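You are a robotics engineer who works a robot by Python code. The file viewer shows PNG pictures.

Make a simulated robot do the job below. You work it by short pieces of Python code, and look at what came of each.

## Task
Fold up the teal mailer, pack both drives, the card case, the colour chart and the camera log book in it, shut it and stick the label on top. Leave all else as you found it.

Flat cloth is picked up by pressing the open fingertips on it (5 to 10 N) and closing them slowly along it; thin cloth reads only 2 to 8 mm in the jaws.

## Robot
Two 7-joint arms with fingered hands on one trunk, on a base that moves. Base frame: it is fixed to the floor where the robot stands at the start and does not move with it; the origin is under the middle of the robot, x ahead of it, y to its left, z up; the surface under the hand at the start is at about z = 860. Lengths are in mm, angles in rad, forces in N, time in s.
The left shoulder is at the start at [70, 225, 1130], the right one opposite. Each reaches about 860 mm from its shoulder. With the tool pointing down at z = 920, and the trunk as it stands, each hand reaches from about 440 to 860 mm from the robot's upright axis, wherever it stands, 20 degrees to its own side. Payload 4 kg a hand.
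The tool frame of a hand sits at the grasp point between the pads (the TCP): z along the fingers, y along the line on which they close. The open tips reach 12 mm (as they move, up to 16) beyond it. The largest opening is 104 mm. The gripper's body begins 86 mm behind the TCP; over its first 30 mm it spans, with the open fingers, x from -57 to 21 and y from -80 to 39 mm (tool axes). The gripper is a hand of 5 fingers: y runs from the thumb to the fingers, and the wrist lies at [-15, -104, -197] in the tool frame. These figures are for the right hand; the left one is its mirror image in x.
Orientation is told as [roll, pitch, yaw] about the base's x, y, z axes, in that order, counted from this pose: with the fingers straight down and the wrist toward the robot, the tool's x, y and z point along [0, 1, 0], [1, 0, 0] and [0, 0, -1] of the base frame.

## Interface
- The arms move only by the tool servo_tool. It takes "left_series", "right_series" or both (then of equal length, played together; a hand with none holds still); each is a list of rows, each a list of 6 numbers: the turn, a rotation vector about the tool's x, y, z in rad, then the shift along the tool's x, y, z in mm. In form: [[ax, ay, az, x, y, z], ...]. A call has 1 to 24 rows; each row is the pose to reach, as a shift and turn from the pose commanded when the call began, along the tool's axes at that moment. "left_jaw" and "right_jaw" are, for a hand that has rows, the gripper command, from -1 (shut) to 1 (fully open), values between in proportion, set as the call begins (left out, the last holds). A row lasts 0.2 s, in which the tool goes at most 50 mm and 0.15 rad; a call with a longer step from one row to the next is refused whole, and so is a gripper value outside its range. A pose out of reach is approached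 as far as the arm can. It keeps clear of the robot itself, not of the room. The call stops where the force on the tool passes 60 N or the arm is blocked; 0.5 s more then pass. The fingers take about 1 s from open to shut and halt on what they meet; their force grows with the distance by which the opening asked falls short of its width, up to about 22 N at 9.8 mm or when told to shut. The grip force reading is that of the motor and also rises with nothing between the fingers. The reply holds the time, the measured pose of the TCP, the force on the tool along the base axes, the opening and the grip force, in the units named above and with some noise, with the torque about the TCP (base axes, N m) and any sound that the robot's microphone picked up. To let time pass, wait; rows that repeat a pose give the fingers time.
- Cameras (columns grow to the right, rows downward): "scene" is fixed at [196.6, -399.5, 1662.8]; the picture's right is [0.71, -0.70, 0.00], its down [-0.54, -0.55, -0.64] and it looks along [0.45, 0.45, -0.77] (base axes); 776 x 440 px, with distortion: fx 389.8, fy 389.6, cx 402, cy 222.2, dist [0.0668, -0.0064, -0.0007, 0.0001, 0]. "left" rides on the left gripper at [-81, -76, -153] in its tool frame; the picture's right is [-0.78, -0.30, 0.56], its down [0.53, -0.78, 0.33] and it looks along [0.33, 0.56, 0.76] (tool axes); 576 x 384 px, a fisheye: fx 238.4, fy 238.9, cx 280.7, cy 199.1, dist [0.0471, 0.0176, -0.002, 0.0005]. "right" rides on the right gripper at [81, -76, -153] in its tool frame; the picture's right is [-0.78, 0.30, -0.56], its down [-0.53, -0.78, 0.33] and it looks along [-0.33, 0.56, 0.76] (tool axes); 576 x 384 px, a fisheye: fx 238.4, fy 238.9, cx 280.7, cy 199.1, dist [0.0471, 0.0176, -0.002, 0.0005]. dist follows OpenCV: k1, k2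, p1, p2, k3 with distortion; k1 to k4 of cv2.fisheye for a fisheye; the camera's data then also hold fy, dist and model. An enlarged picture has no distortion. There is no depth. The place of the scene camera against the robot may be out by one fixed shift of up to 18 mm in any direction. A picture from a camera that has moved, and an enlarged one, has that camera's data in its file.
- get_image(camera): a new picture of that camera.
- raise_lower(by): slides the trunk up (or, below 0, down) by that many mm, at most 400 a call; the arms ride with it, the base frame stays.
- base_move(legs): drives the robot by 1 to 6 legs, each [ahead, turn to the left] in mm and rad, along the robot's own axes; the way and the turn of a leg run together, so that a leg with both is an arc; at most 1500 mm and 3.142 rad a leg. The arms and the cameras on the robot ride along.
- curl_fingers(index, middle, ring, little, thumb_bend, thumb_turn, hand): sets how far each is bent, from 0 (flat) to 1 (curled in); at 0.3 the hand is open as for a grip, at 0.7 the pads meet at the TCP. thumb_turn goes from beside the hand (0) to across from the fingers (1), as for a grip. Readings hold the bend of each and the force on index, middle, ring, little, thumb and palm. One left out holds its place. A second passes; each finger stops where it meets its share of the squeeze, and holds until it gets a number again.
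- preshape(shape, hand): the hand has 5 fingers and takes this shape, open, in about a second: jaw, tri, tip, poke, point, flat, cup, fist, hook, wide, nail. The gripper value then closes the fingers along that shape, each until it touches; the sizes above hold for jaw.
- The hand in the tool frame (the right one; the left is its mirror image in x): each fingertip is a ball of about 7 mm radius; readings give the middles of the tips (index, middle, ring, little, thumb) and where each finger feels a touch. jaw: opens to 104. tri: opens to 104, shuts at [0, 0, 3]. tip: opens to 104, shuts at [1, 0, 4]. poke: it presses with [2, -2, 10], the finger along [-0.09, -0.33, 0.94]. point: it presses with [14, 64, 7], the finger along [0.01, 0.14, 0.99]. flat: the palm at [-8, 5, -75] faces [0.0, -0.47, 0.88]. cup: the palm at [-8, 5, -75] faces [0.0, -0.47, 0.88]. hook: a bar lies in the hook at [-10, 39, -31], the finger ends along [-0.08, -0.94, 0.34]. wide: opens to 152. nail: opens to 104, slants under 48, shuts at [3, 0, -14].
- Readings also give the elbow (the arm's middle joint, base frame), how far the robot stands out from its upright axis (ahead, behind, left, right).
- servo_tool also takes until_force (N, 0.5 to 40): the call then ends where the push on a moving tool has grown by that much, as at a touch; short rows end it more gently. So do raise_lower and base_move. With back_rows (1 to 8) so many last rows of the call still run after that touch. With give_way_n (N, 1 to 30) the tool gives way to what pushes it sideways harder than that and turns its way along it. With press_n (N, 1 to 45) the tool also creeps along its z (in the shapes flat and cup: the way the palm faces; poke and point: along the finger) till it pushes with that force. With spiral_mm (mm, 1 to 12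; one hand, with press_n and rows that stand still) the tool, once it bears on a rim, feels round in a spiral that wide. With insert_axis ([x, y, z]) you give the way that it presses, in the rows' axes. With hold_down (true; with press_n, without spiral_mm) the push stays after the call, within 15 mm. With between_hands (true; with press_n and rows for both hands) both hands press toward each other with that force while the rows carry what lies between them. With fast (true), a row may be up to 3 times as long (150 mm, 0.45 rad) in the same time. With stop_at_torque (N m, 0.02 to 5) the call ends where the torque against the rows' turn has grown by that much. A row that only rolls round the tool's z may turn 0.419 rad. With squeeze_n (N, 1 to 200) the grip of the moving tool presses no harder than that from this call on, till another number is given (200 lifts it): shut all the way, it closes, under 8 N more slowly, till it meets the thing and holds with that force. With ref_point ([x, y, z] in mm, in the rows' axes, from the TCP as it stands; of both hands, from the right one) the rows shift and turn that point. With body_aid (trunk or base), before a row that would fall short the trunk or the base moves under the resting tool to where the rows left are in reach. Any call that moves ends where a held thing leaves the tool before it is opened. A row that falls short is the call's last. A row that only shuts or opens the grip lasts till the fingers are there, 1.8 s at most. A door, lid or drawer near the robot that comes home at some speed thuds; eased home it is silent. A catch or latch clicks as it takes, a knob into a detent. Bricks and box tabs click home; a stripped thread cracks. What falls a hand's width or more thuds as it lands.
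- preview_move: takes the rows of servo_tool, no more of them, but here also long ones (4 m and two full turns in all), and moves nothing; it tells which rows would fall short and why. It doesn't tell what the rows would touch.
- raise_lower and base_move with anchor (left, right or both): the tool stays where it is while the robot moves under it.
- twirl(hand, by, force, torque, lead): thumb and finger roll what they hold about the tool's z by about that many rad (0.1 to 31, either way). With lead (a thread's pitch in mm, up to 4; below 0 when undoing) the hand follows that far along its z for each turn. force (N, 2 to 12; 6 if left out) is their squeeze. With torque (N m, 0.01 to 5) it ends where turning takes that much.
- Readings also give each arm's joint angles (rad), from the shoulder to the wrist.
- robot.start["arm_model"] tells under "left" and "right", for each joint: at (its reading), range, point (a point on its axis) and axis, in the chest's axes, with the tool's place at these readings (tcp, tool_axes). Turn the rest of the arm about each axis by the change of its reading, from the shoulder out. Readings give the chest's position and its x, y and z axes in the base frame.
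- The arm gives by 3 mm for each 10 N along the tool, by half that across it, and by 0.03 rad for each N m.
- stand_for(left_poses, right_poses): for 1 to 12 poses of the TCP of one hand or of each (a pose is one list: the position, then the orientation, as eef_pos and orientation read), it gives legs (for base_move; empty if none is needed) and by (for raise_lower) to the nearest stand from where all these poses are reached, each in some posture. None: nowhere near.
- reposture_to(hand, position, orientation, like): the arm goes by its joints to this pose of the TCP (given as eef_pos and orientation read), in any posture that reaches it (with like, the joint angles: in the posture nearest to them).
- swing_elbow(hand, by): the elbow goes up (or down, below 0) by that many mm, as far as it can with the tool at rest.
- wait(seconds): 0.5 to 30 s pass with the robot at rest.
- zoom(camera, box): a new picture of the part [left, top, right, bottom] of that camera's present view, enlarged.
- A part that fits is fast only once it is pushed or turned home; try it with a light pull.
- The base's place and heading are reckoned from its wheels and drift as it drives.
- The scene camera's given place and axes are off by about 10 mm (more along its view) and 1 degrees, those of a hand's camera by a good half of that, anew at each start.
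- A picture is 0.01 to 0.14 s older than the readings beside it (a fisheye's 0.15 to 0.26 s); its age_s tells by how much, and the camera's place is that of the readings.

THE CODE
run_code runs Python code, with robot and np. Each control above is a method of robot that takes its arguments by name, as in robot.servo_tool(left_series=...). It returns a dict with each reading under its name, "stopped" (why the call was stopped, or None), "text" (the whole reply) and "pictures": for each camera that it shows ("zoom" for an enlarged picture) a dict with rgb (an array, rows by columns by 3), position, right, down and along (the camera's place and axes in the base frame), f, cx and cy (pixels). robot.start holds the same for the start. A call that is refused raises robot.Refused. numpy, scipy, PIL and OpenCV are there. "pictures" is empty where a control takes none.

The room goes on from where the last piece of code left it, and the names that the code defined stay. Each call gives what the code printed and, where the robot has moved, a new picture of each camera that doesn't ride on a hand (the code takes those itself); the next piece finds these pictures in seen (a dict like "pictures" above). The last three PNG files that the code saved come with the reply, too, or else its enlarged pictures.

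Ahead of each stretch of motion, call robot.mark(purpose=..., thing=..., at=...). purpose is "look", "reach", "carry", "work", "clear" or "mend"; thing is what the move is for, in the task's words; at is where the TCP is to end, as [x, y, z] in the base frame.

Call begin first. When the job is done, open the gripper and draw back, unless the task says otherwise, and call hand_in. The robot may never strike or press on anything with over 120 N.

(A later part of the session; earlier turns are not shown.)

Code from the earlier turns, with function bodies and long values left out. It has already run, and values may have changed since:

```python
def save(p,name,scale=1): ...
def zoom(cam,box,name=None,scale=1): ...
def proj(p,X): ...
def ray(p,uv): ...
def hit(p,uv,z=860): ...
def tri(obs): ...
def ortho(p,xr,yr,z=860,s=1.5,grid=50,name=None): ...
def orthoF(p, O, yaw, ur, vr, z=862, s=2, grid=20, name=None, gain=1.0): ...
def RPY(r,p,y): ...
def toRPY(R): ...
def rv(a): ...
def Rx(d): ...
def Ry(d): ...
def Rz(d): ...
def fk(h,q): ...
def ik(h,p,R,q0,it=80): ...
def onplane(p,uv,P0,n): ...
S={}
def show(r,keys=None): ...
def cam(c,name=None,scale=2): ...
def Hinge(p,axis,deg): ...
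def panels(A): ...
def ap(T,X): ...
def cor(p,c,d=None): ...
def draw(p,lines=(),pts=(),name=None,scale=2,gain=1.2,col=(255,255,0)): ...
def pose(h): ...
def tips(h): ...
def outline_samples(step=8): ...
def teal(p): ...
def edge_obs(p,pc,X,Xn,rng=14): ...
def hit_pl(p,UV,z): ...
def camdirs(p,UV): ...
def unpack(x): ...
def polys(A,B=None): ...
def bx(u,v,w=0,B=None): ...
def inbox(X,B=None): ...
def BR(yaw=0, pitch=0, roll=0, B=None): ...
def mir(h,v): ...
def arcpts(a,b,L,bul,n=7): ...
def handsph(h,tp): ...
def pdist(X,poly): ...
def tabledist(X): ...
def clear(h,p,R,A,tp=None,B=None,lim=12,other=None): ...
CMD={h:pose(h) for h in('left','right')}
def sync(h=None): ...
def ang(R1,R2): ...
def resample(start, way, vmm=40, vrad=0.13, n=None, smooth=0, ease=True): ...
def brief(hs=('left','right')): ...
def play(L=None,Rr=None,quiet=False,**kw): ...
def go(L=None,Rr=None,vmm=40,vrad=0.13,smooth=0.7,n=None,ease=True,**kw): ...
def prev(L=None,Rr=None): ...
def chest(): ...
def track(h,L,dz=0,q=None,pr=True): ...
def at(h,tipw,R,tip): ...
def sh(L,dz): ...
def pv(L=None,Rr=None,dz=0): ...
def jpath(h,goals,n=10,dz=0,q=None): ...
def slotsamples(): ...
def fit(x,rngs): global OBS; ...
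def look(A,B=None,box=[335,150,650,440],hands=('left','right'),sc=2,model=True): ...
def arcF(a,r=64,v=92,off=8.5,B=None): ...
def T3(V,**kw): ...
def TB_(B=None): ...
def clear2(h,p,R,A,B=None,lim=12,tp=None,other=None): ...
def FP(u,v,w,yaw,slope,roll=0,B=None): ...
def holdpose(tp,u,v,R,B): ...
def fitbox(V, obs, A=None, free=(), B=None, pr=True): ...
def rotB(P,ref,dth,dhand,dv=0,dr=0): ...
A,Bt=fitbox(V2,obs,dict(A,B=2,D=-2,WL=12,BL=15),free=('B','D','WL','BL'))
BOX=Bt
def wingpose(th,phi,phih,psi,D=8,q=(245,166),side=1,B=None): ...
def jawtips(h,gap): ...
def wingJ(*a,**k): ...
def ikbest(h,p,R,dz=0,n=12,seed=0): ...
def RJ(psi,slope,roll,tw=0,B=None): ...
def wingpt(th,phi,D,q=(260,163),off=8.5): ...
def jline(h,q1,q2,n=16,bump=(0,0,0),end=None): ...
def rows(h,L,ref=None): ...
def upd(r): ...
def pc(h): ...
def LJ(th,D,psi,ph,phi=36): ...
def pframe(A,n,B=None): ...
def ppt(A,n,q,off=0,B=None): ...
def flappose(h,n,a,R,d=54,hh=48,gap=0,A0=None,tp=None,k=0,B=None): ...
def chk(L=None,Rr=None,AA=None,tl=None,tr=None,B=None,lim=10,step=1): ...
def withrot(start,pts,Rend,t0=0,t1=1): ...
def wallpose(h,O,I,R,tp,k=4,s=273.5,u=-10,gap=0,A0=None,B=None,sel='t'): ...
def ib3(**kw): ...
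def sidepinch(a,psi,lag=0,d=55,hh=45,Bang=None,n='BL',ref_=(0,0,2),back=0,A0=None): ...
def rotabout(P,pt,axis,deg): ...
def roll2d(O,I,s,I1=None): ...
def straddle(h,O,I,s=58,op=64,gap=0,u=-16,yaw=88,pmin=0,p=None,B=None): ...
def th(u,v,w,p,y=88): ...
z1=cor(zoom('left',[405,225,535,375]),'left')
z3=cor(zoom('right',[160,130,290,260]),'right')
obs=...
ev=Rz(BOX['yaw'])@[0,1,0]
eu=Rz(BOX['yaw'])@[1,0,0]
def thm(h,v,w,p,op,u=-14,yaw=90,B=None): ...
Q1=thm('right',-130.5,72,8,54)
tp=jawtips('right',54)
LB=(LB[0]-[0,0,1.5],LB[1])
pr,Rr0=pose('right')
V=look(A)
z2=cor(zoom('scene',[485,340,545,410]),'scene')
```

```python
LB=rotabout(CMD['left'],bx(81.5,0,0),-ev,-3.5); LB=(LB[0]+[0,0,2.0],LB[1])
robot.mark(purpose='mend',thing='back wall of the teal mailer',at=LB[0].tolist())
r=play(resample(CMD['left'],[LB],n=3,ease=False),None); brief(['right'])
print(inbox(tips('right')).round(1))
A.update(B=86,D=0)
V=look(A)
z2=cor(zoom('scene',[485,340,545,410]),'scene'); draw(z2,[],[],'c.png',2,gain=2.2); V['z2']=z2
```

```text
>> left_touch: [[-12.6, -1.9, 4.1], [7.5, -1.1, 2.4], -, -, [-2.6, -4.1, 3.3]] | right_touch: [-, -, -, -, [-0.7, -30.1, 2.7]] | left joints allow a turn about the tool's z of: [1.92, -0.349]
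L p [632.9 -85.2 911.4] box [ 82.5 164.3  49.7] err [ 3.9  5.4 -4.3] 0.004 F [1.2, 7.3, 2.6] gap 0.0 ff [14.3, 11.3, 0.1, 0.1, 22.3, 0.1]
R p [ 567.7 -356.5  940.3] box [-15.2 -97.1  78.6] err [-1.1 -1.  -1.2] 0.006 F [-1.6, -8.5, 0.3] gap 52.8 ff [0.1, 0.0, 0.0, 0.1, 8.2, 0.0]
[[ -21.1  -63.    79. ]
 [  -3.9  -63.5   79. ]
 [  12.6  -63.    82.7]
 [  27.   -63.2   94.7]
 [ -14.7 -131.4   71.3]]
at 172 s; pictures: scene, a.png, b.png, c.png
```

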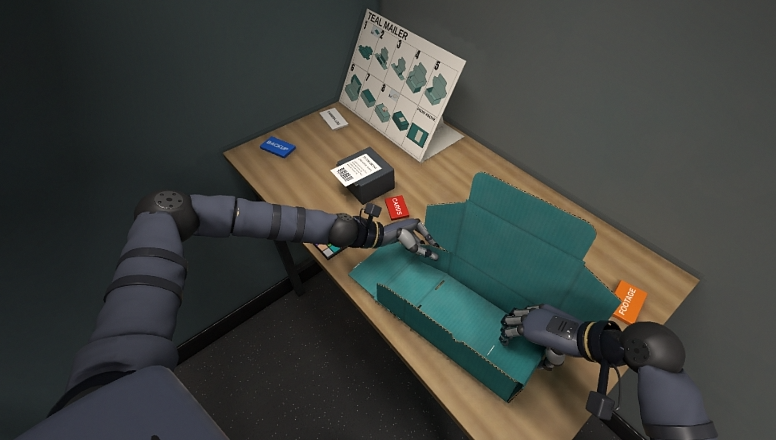

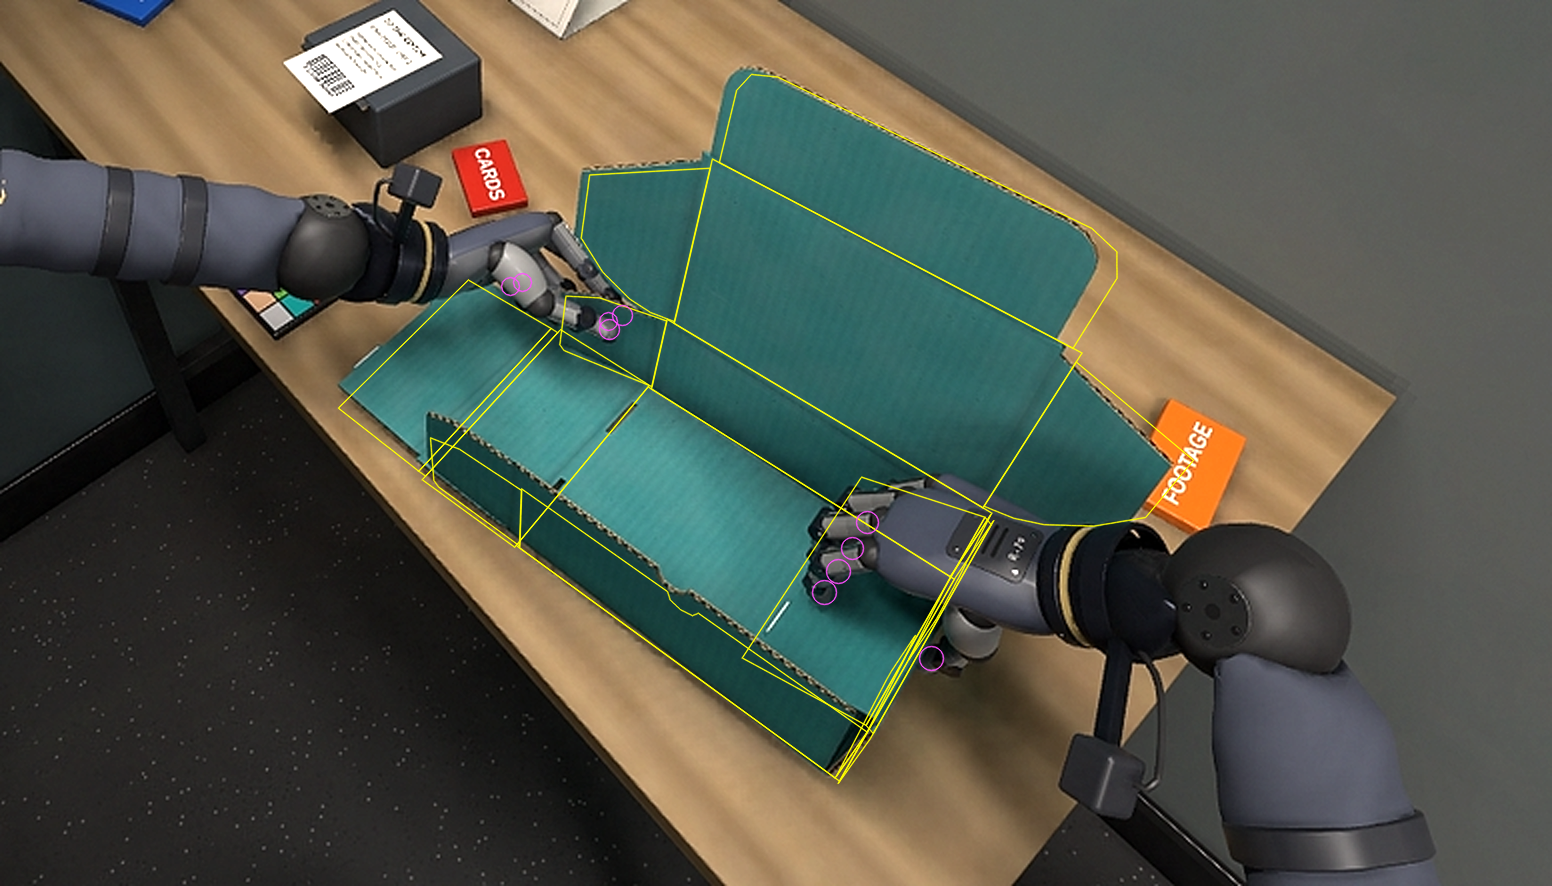

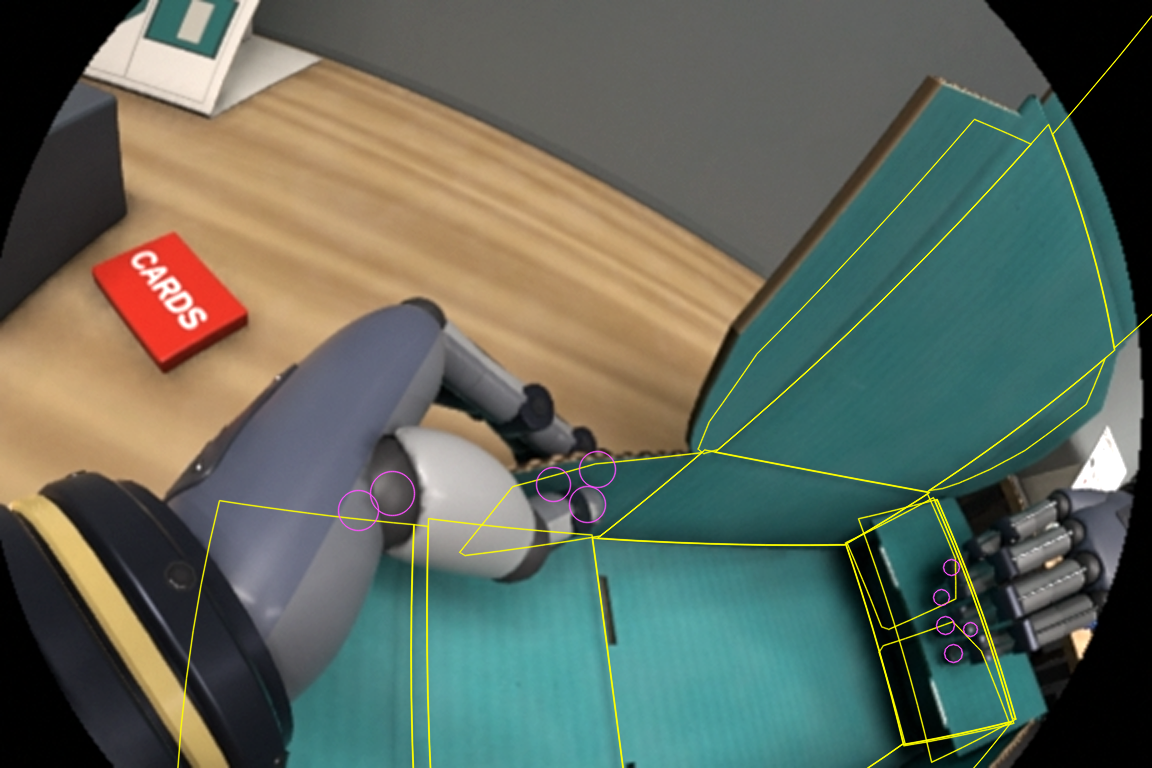

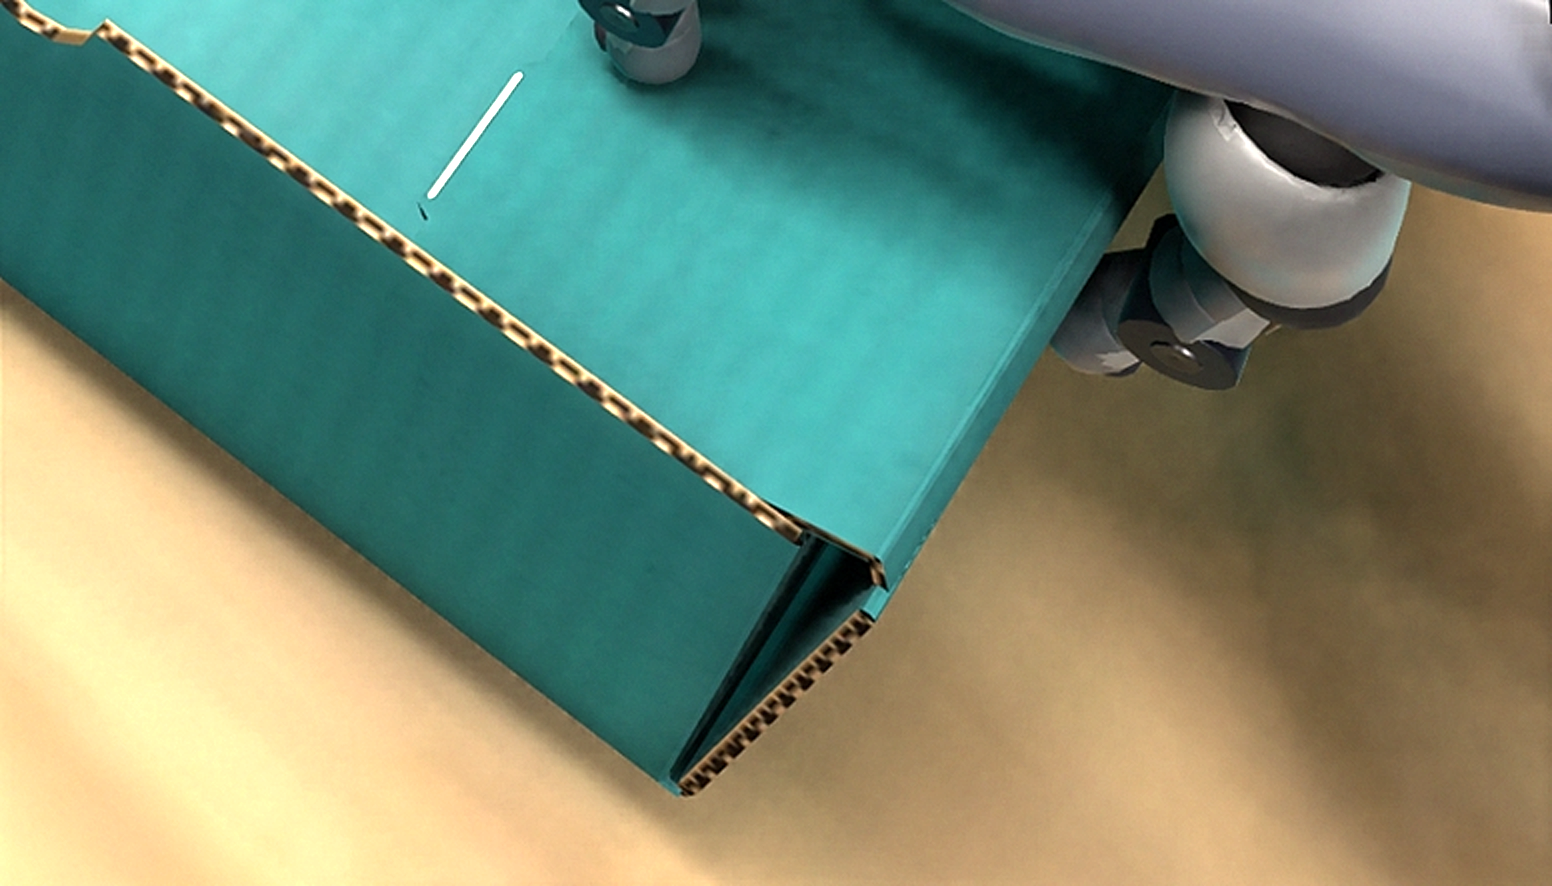

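```python
z1=cor(zoom('left',[420,222,510,292]),'left'); draw(z1,[],[],'a.png',2,gain=3.5)
z3=cor(zoom('right',[320,260,420,345]),'right'); draw(z3,[],[],'b.png',2,gain=2.5)
z4=cor(zoom('left',[450,310,540,384]),'left'); draw(z4,[],[],'c.png',2,gain=3.0)
V.update(z1=z1,z3=z3,z4=z4)
```

```text
at 172 s; pictures: a.png, b.png, c.png
```

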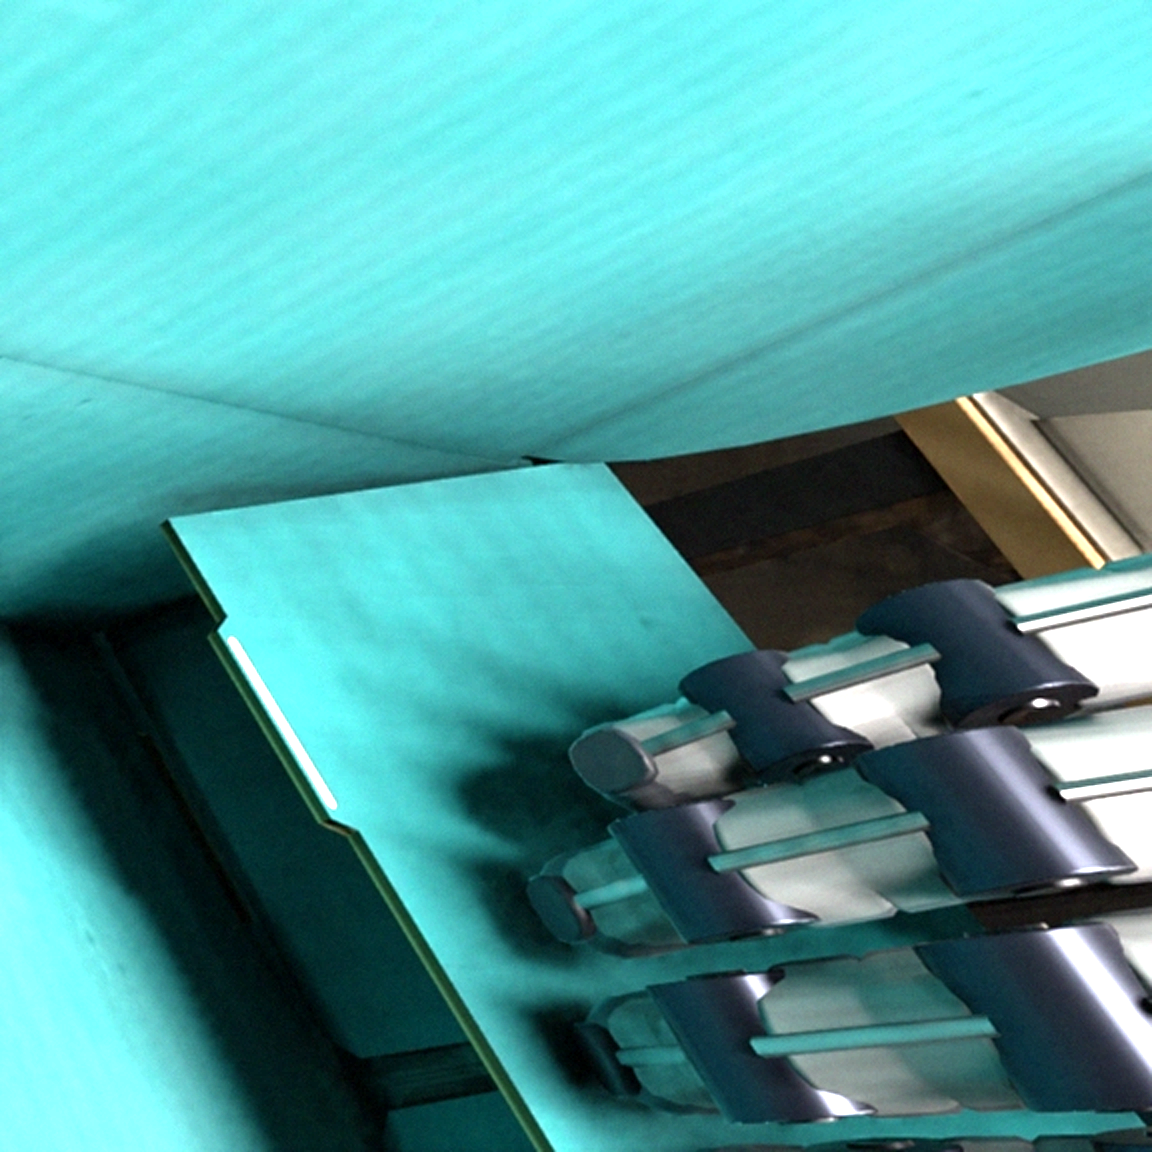

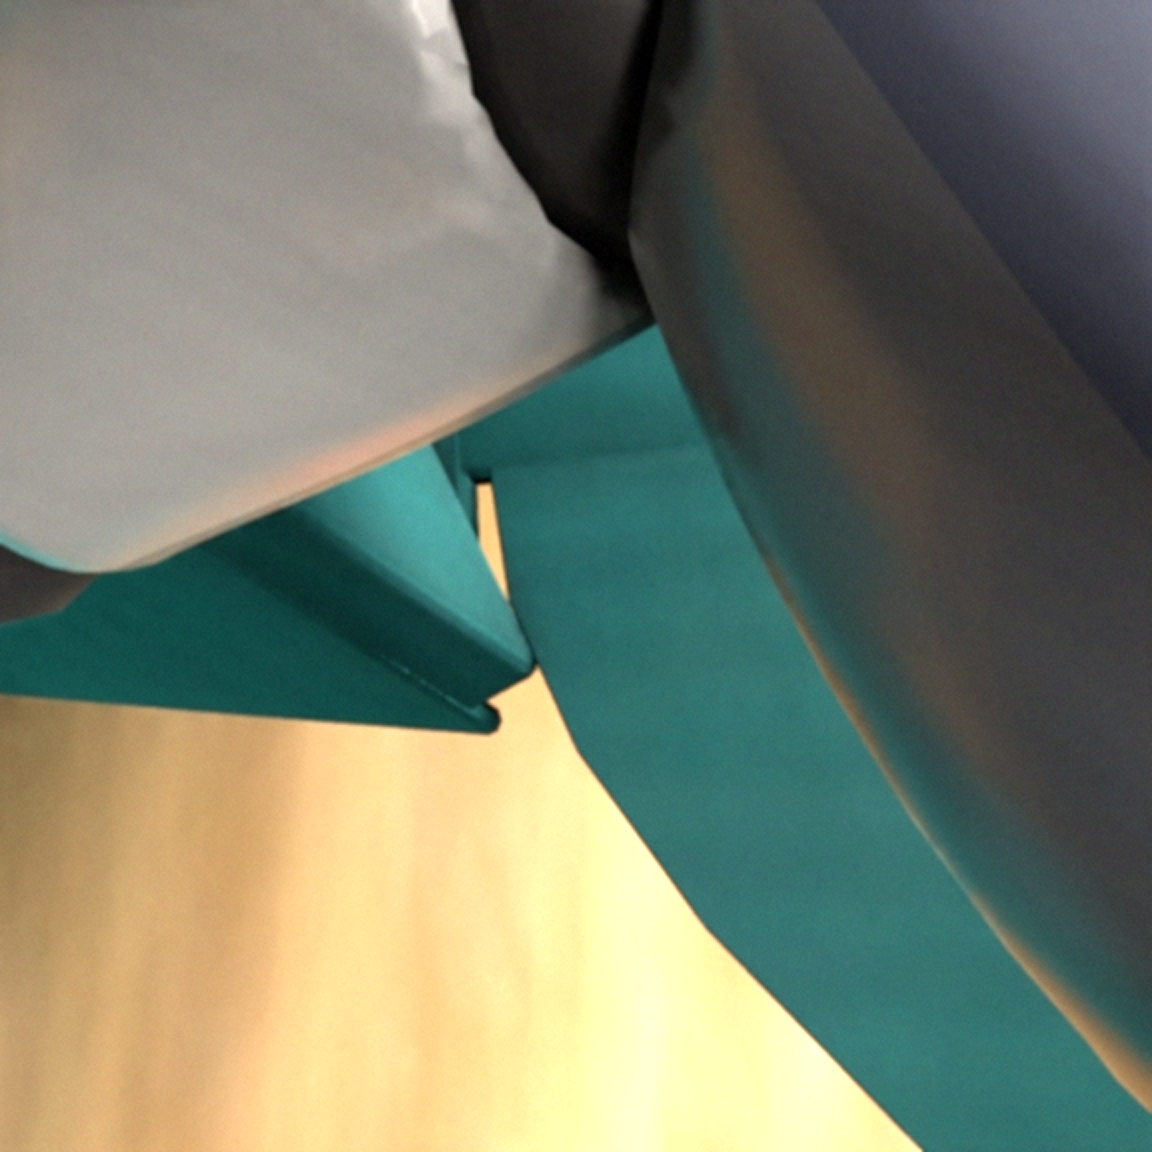

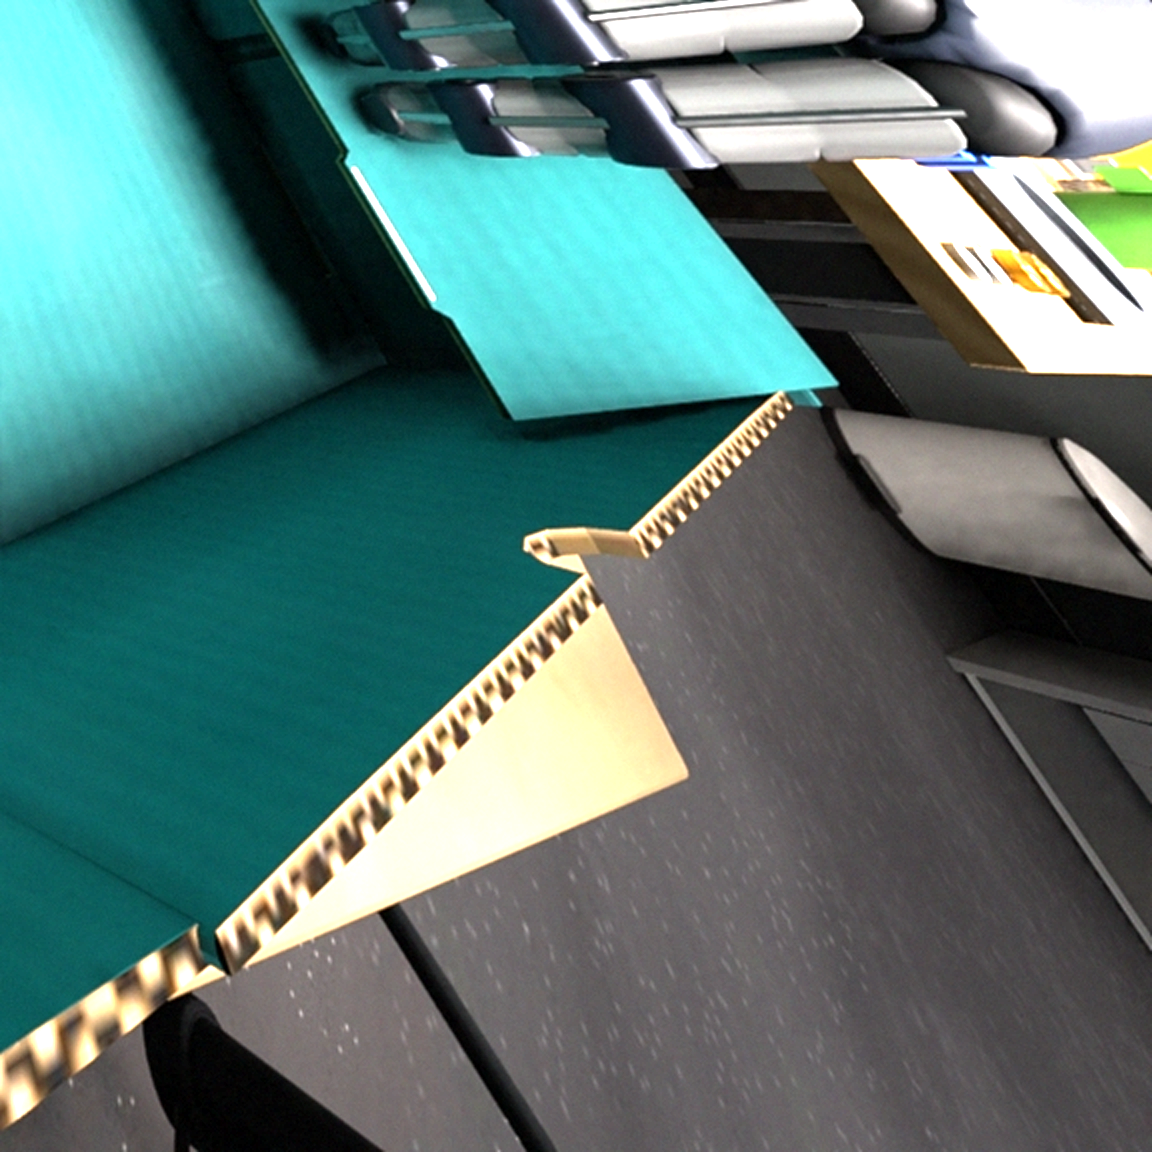

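```python
Q0=thm('right',-150,72,12,54)
robot.mark(purpose='mend',thing='right side wall of the teal mailer',at=Q0[0].tolist())
r=go(Rr=[Q0],n=3,ease=False); brief(['left'])
print(inbox(tips('right')).round(1))
V=look(A)
z3=cor(zoom('right',[300,230,420,345]),'right'); draw(z3,[],[],'c.png',2,gain=2.5); V['z3']=z3
```

```text
>> left_touch: [[-11.6, -3.3, 3.8], [6.9, -0.6, 2.0], -, -, [-2.0, -4.6, 2.5]] | right_touch: [-, -, -, -, [-1.5, -18.8, 2.5]] | right joints allow a turn about the tool's z of: [3.491, -2.269]
R p [ 571.8 -373.   943.8] box [ -13.2 -113.9   82.1] err [ 0.5  2.5 -0.1] 0.007 F [-0.5, -0.1, -0.2] gap 47.7 ff [0.1, 0.1, 0.0, 0.0, 0.4, 0.0]
L p [632.5 -89.6 912.9] box [ 81.6 159.9  51.2] err [ 3.5  1.  -2.8] 0.008 F [-0.1, 1.1, 1.4] gap 0.0 ff [13.0, 10.4, 0.0, 0.2, 23.2, 0.1]
[[ -18.9  -80.    84.8]
 [  -3.   -79.8   84.7]
 [  14.7  -80.3   88.5]
 [  29.2  -81.4  100.4]
 [ -11.4 -139.6   74.4]]
at 174 s; pictures: scene, a.png, b.png, c.png
```

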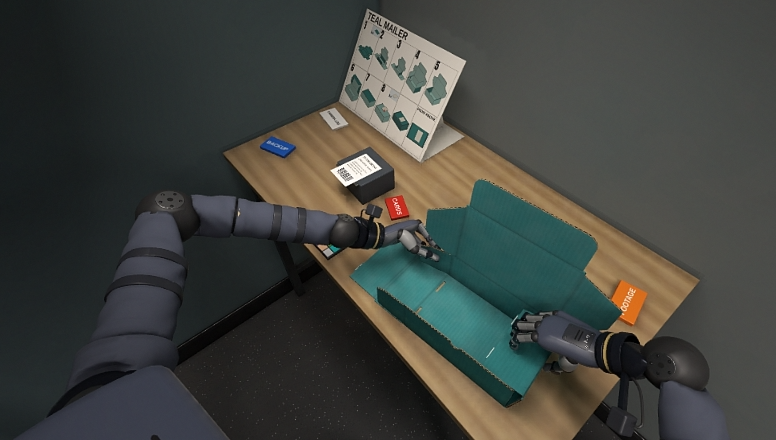

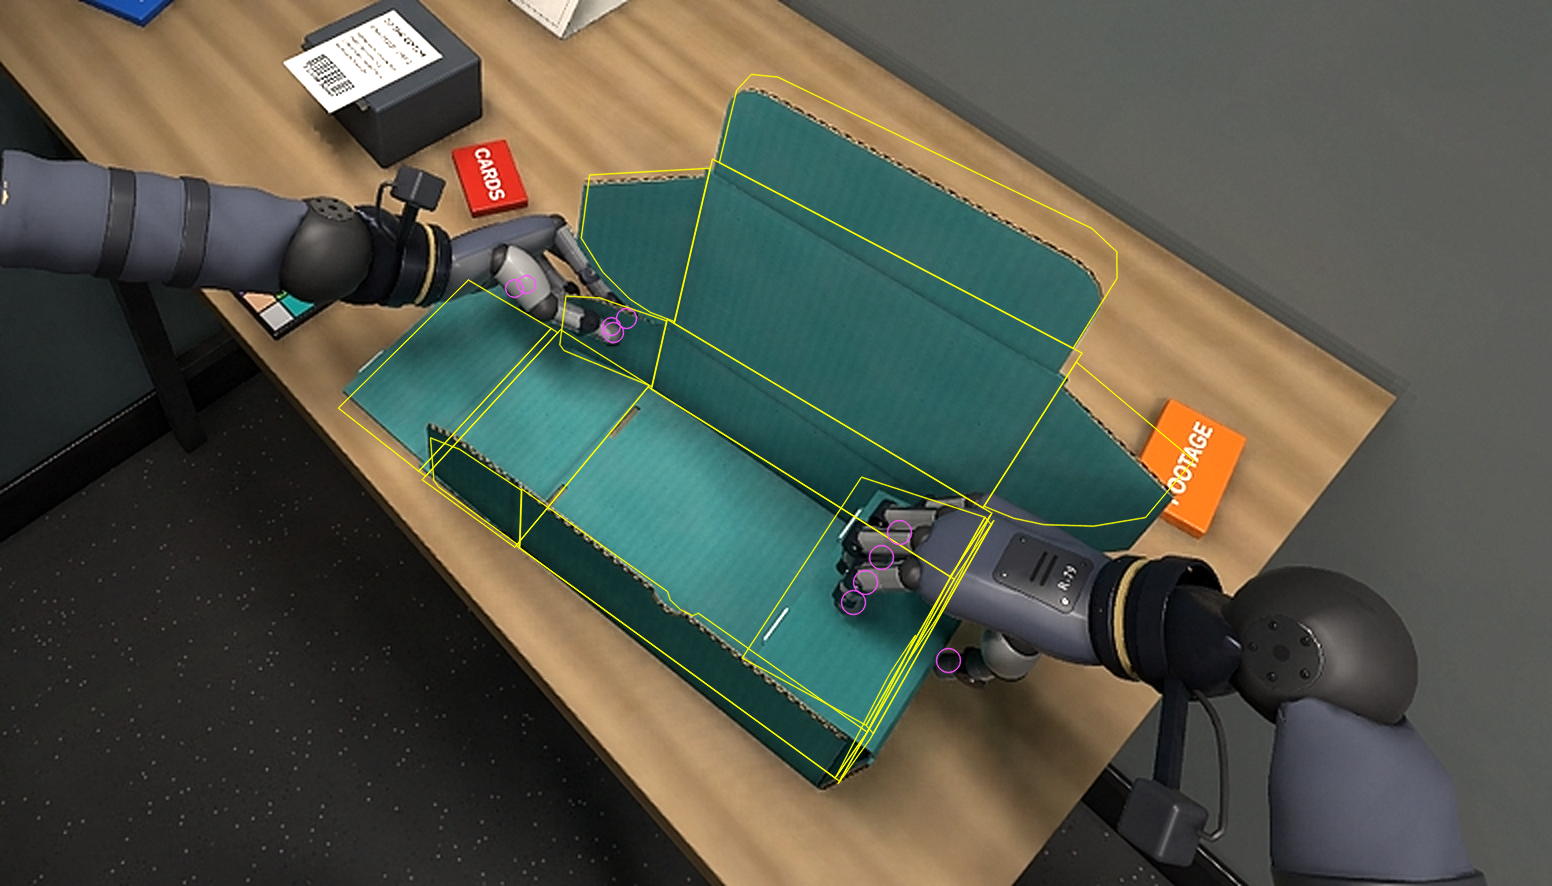

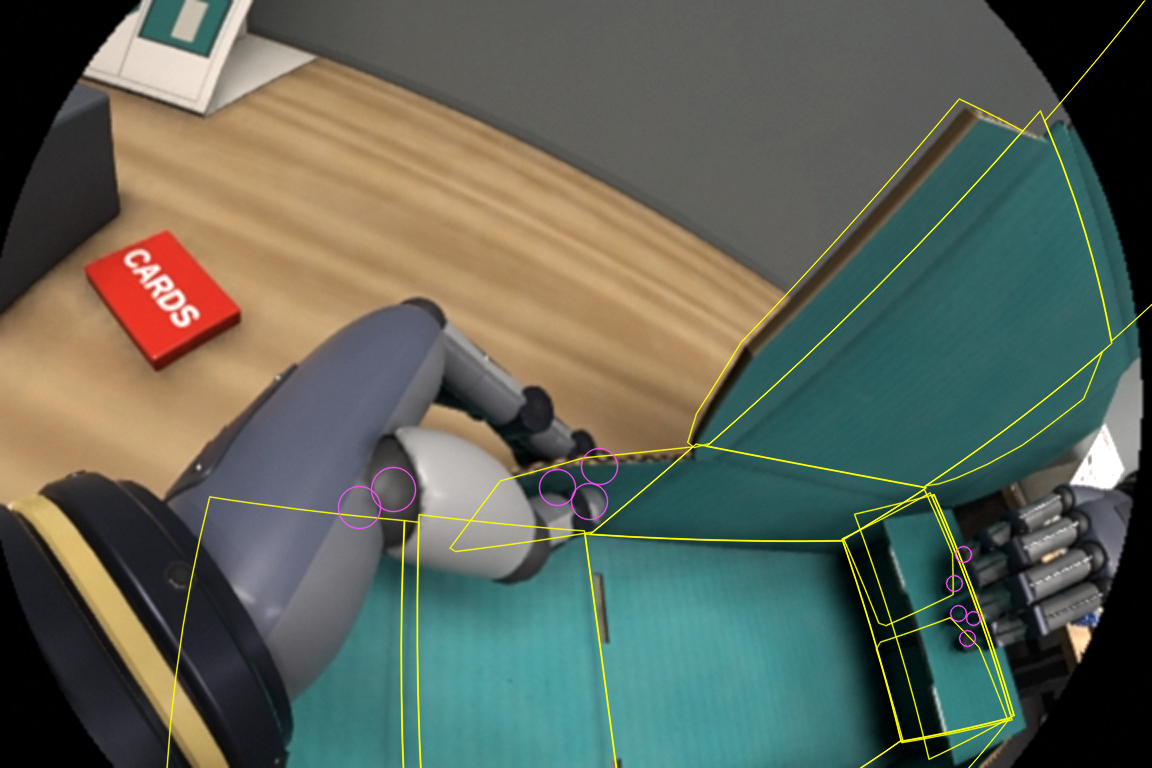

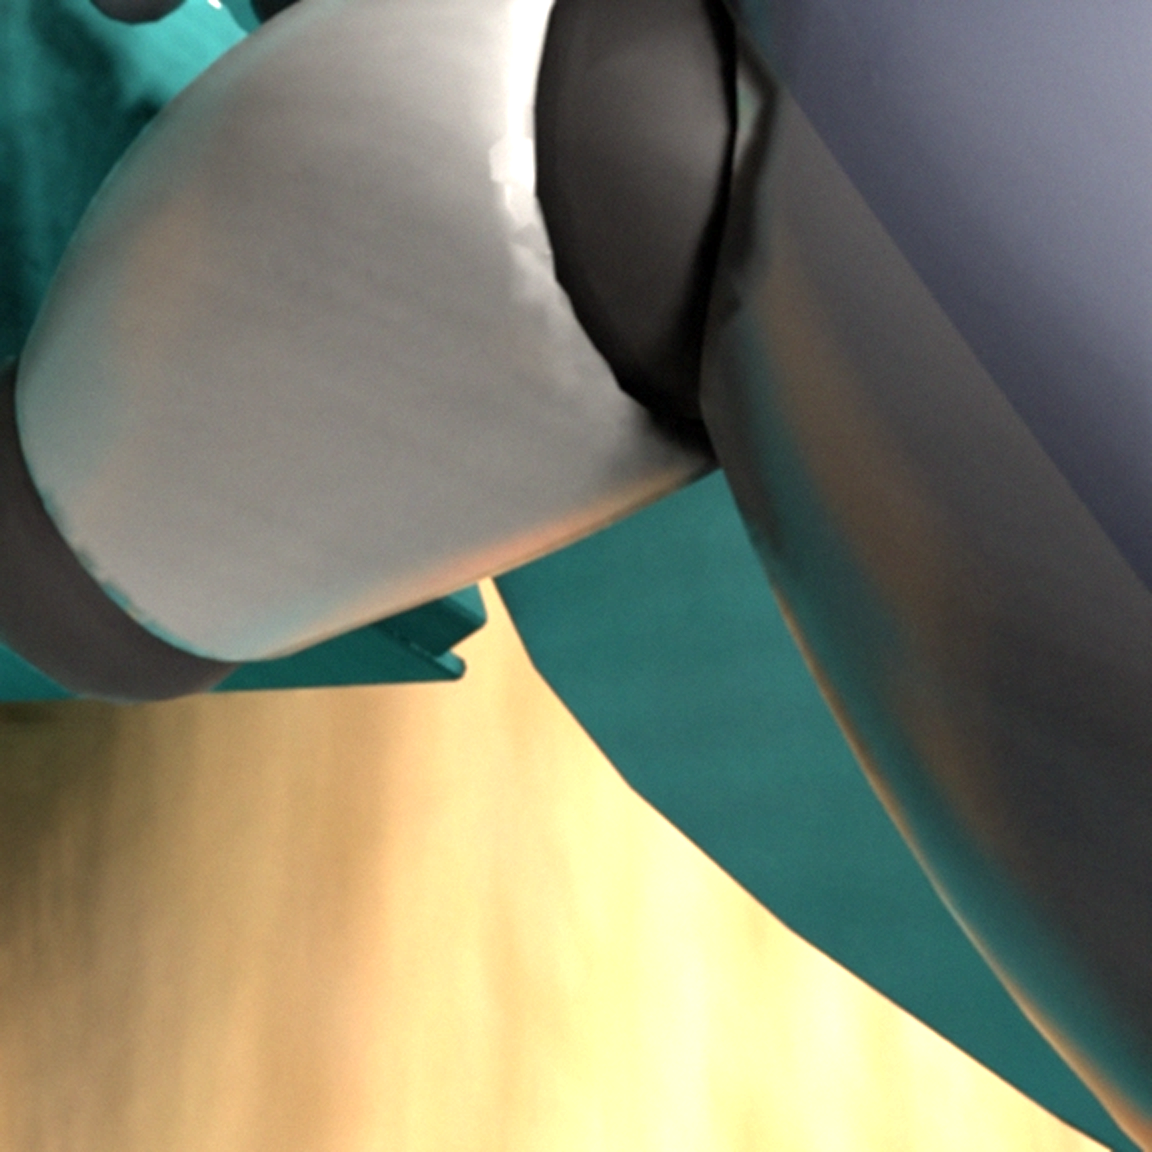

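```python
z1=cor(zoom('left',[410,225,545,384]),'left'); draw(z1,[],[],'a.png',2,gain=3.2)
z2=cor(zoom('scene',[480,340,545,412]),'scene'); draw(z2,[],[],'b.png',2,gain=2.2)
z5=cor(zoom('scene',[340,225,470,330]),'scene'); draw(z5,[],[],'c.png',2,gain=1.8)
V.update(z1=z1,z2=z2,z5=z5)
```

```text
at 174 s; pictures: a.png, b.png, c.png
```

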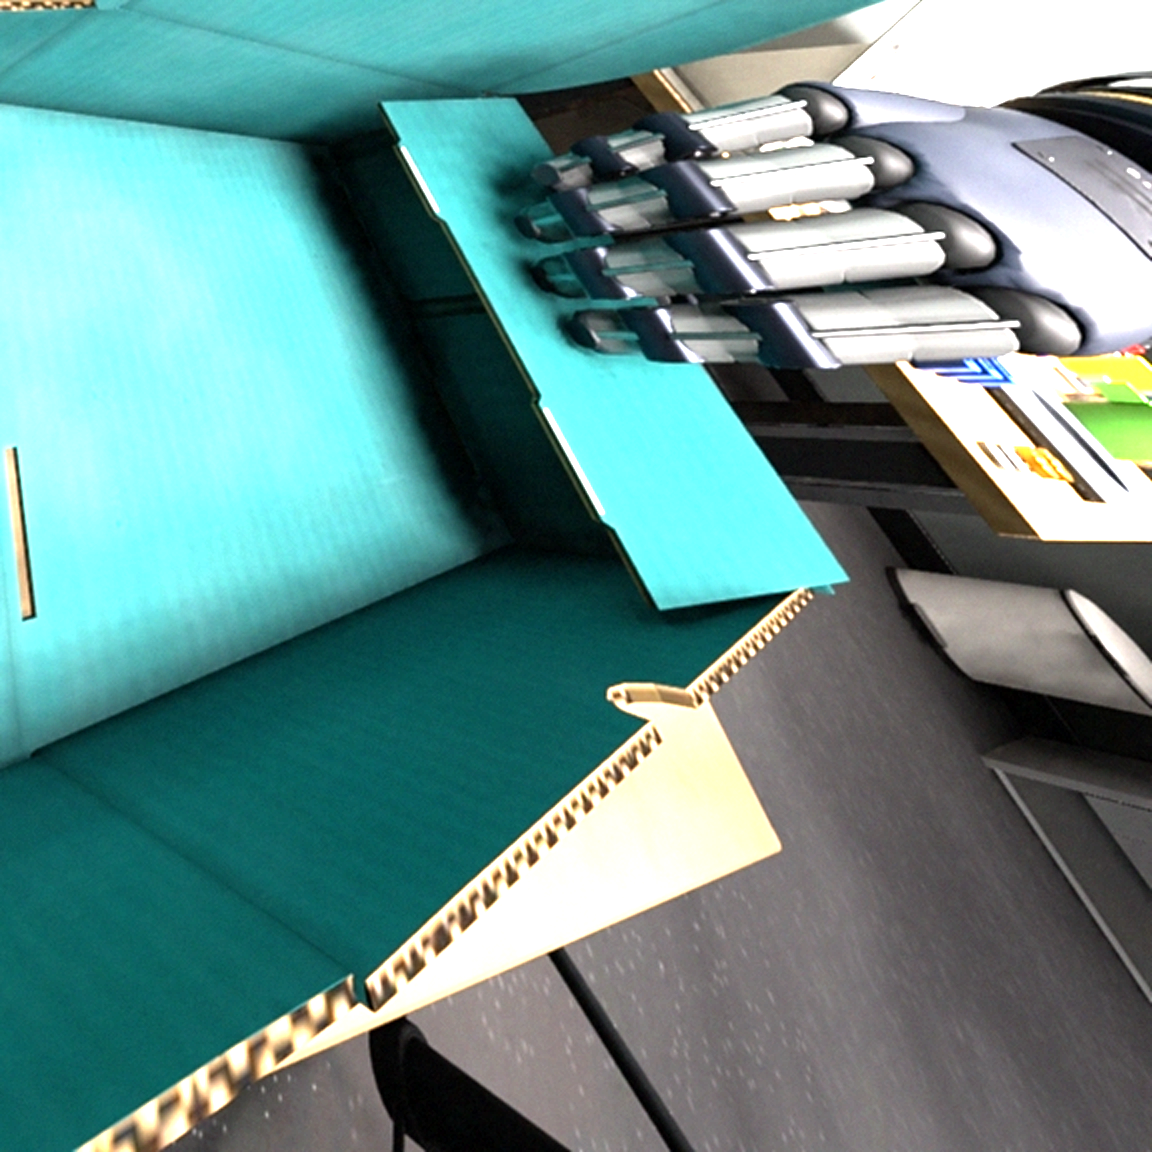

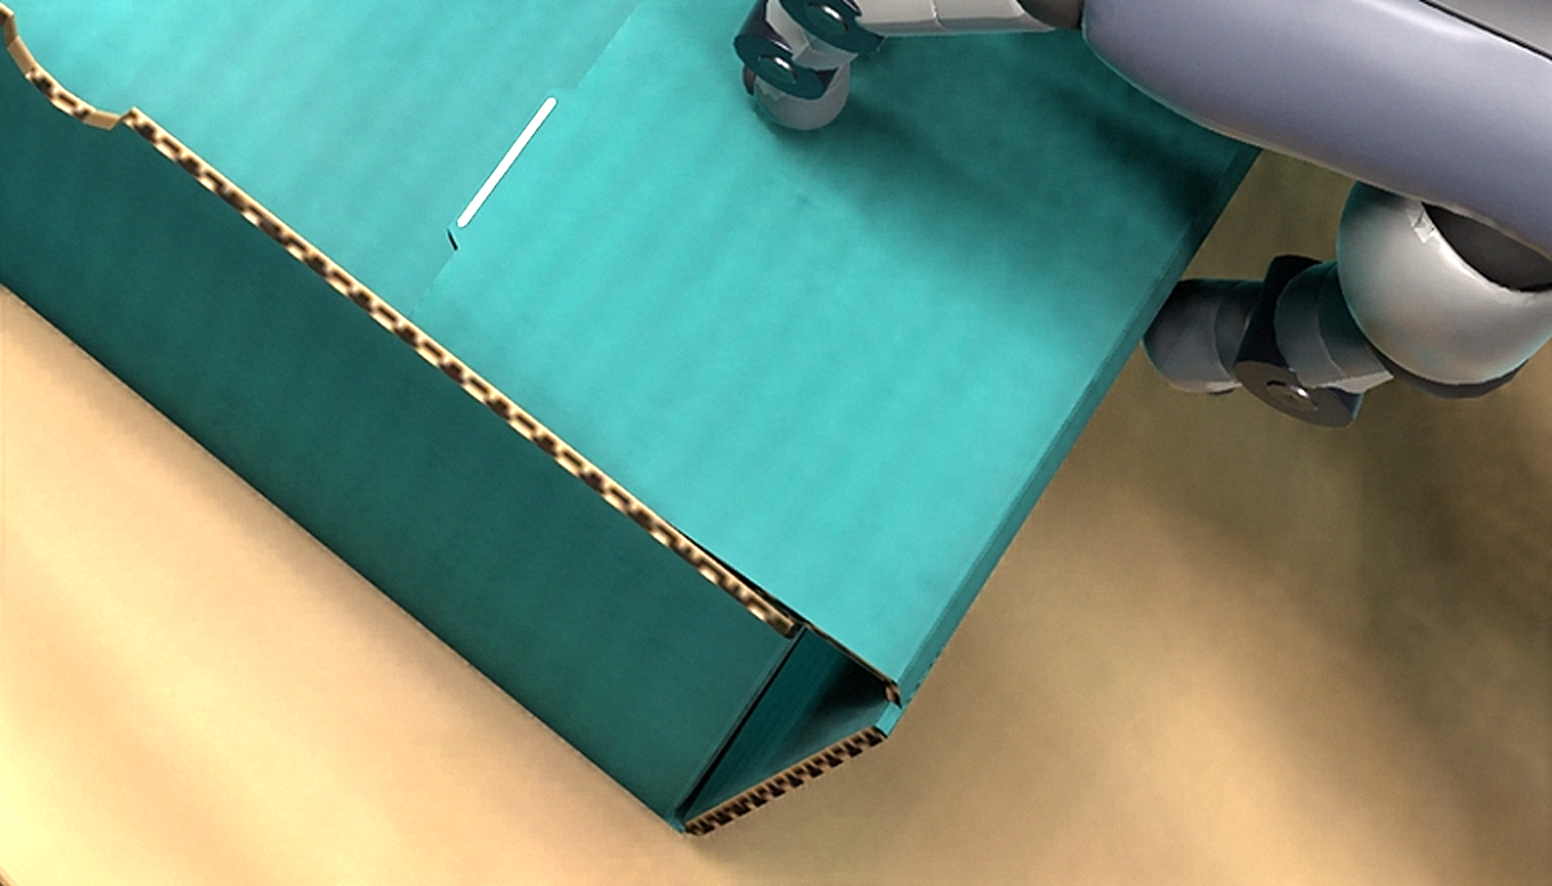

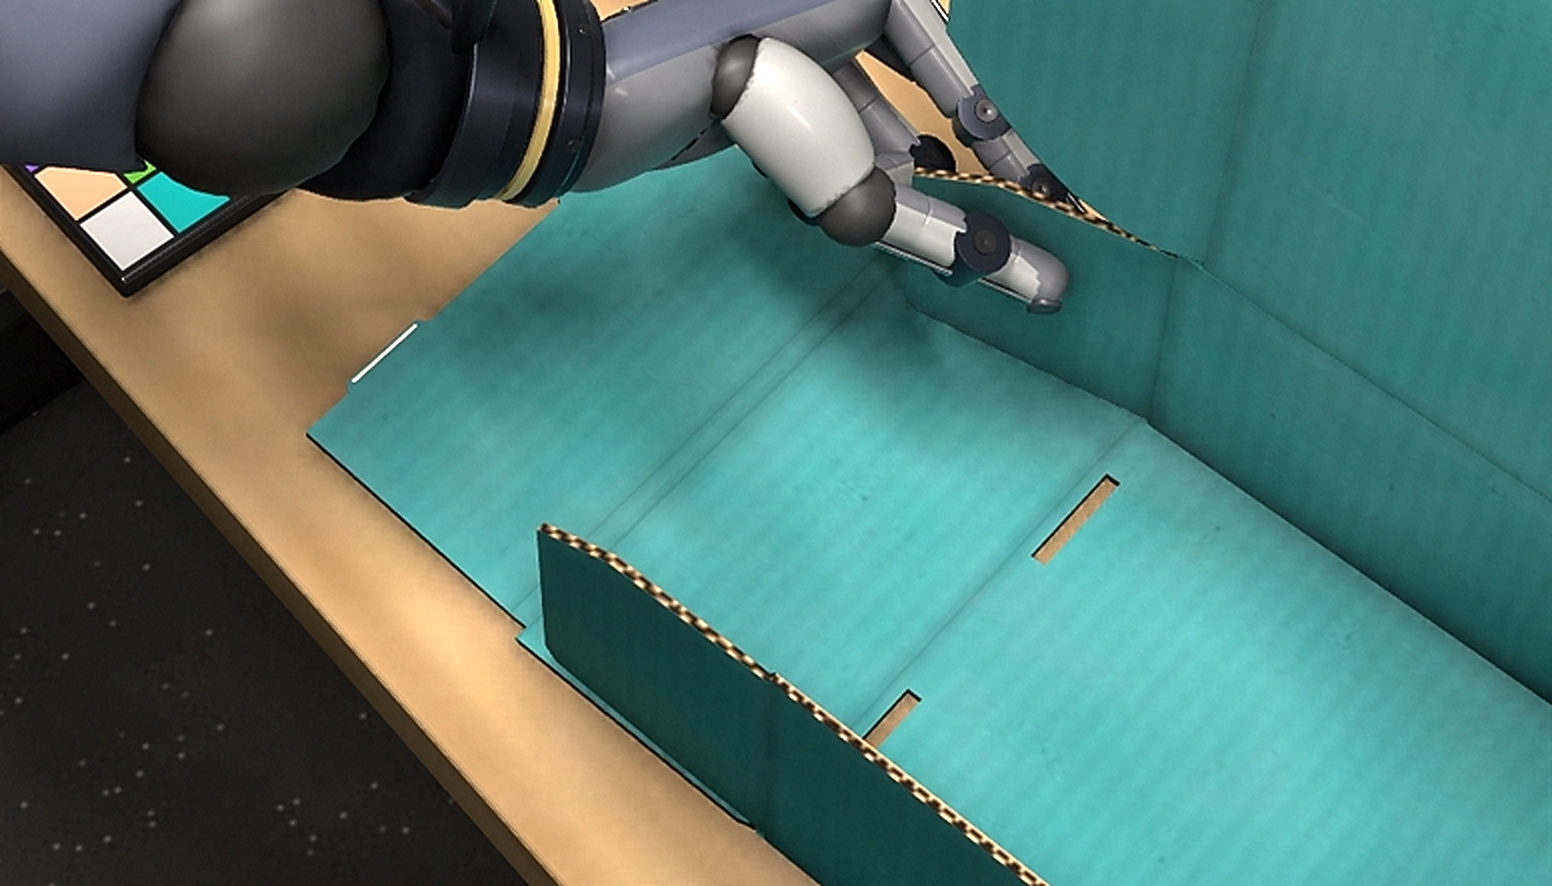

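```python
obs=[('z2',(688,829),'base',(-84,-127)),('z5',(308,433),'IL',(-76,300.5)),('z5',(517,638),'OL',(-84.7,211)),('z5',(1146,420),'base',(83,125)),('z1',(29,618),'base',(-62,122)),('z1',(12,448),'base',(-28,122)),('z5',(543,527),'FL',(-150,201)),('z1',(808,592),'F',(-168,-123)),('z2',(795,630),'F',(-168,-123)),('z1',(487,96),'B',(168,-121)),('z5',(1178,257),'B',(168,123)),('scene',(1066,377),'D',(330,-117)),('scene',(712,168),'D',(330,117)),('z2',(884,735),'OR',(-84.7,-208))]
a,b=fitbox(V,obs,A,free=('B','F','D','OR'))
BOX.update(b); A.update(a)
print('tab front end',ib3(z1=(602,514),z2=(461,224)),'tab back end',ib3(z1=(547,409),z2=(553,101)))
print('hinge2 front',ib3(z1=(848,579),z2=(897,682)))
print('tips',inbox(tips('right')).round(1)); print(S['right_fingertips'],S['right_finger_gap'])
print('L',inbox(pose('left')[0]))
```

```text
{'x': 566.3, 'y': -255.7, 'yaw': 4.0, 'z': 861.7} {'F': 90.6, 'B': 92.0, 'D': -6.0, 'WL': 26.0, 'BL': 12.0, 'BR': 88.0, 'FR': 92.0, 'OR': 80.0, 'IR': 112.0} [1.1 0.8 1.5 1.2 1.9 1.9 0.9 1.  0.8 1.6 0.5 2.2 2.5 0.4]
tab front end (array([-56.7, -54.7,  67.7]), array([0.7, 0.7])) tab back end (array([-31.7, -54.9,  68. ]), array([0.4, 0.4]))
hinge2 front (array([ -79.9, -135.4,   89.7]), array([0.1, 0.1]))
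tips [[ -10.2  -83.7   84.8]
 [   5.7  -82.7   84.7]
 [  23.4  -82.3   88.5]
 [  37.9  -82.7  100.4]
 [   0.4 -142.9   74.4]]
[[5.8, 33.8, 4.3], [-10.1, 34.0, 4.4], [-27.8, 34.3, 0.5], [-42.2, 35.7, -11.5], [-1.9, -26.7, 2.3]] 47.7
L [ 77.72 161.08  51.2 ]
at 174 s; pictures: none, as the robot has not moved
```

```python
sync('left'); p0,R0=CMD['left']; P=(p0-R0[:,2]*8+eu*4,R0)
robot.mark(purpose='clear',thing='back left flap of the teal mailer',at=P[0].tolist())
r=play([CMD['left']]+resample(CMD['left'],[P],n=3,ease=False),None,left_jaw=40/52-1); brief(['right'])
A.update(B=86)
V=look(A)
z2=cor(zoom('scene',[480,340,545,412]),'scene'); draw(z2,[],[],'b.png',2,gain=2.2)
z5=cor(zoom('scene',[340,225,470,330]),'scene'); draw(z5,[],[],'c.png',2,gain=1.8)
V.update(z2=z2,z5=z5)
```

```text
>> left joints allow a turn about the tool's z of: [1.92, -0.349]
L p [633.5 -82.6 915.8] box [ 79.2 168.   54.1] err [-1.3 -0.4 -0.7] 0.004 F [0.5, -1.1, 0.2] gap 40.4 ff [0.0, 0.0, 0.1, 0.0, 0.0, 0.0]
R p [ 571.7 -373.   943.8] box [  -2.8 -117.3   82.1] err [ 0.4  2.5 -0.1] 0.007 F [0.2, 0.3, 0.3] gap 54.5 ff [0.0, 0.2, 0.0, 0.0, 0.3, 0.1]
at 177 s; pictures: scene, a.png, b.png, c.png
```

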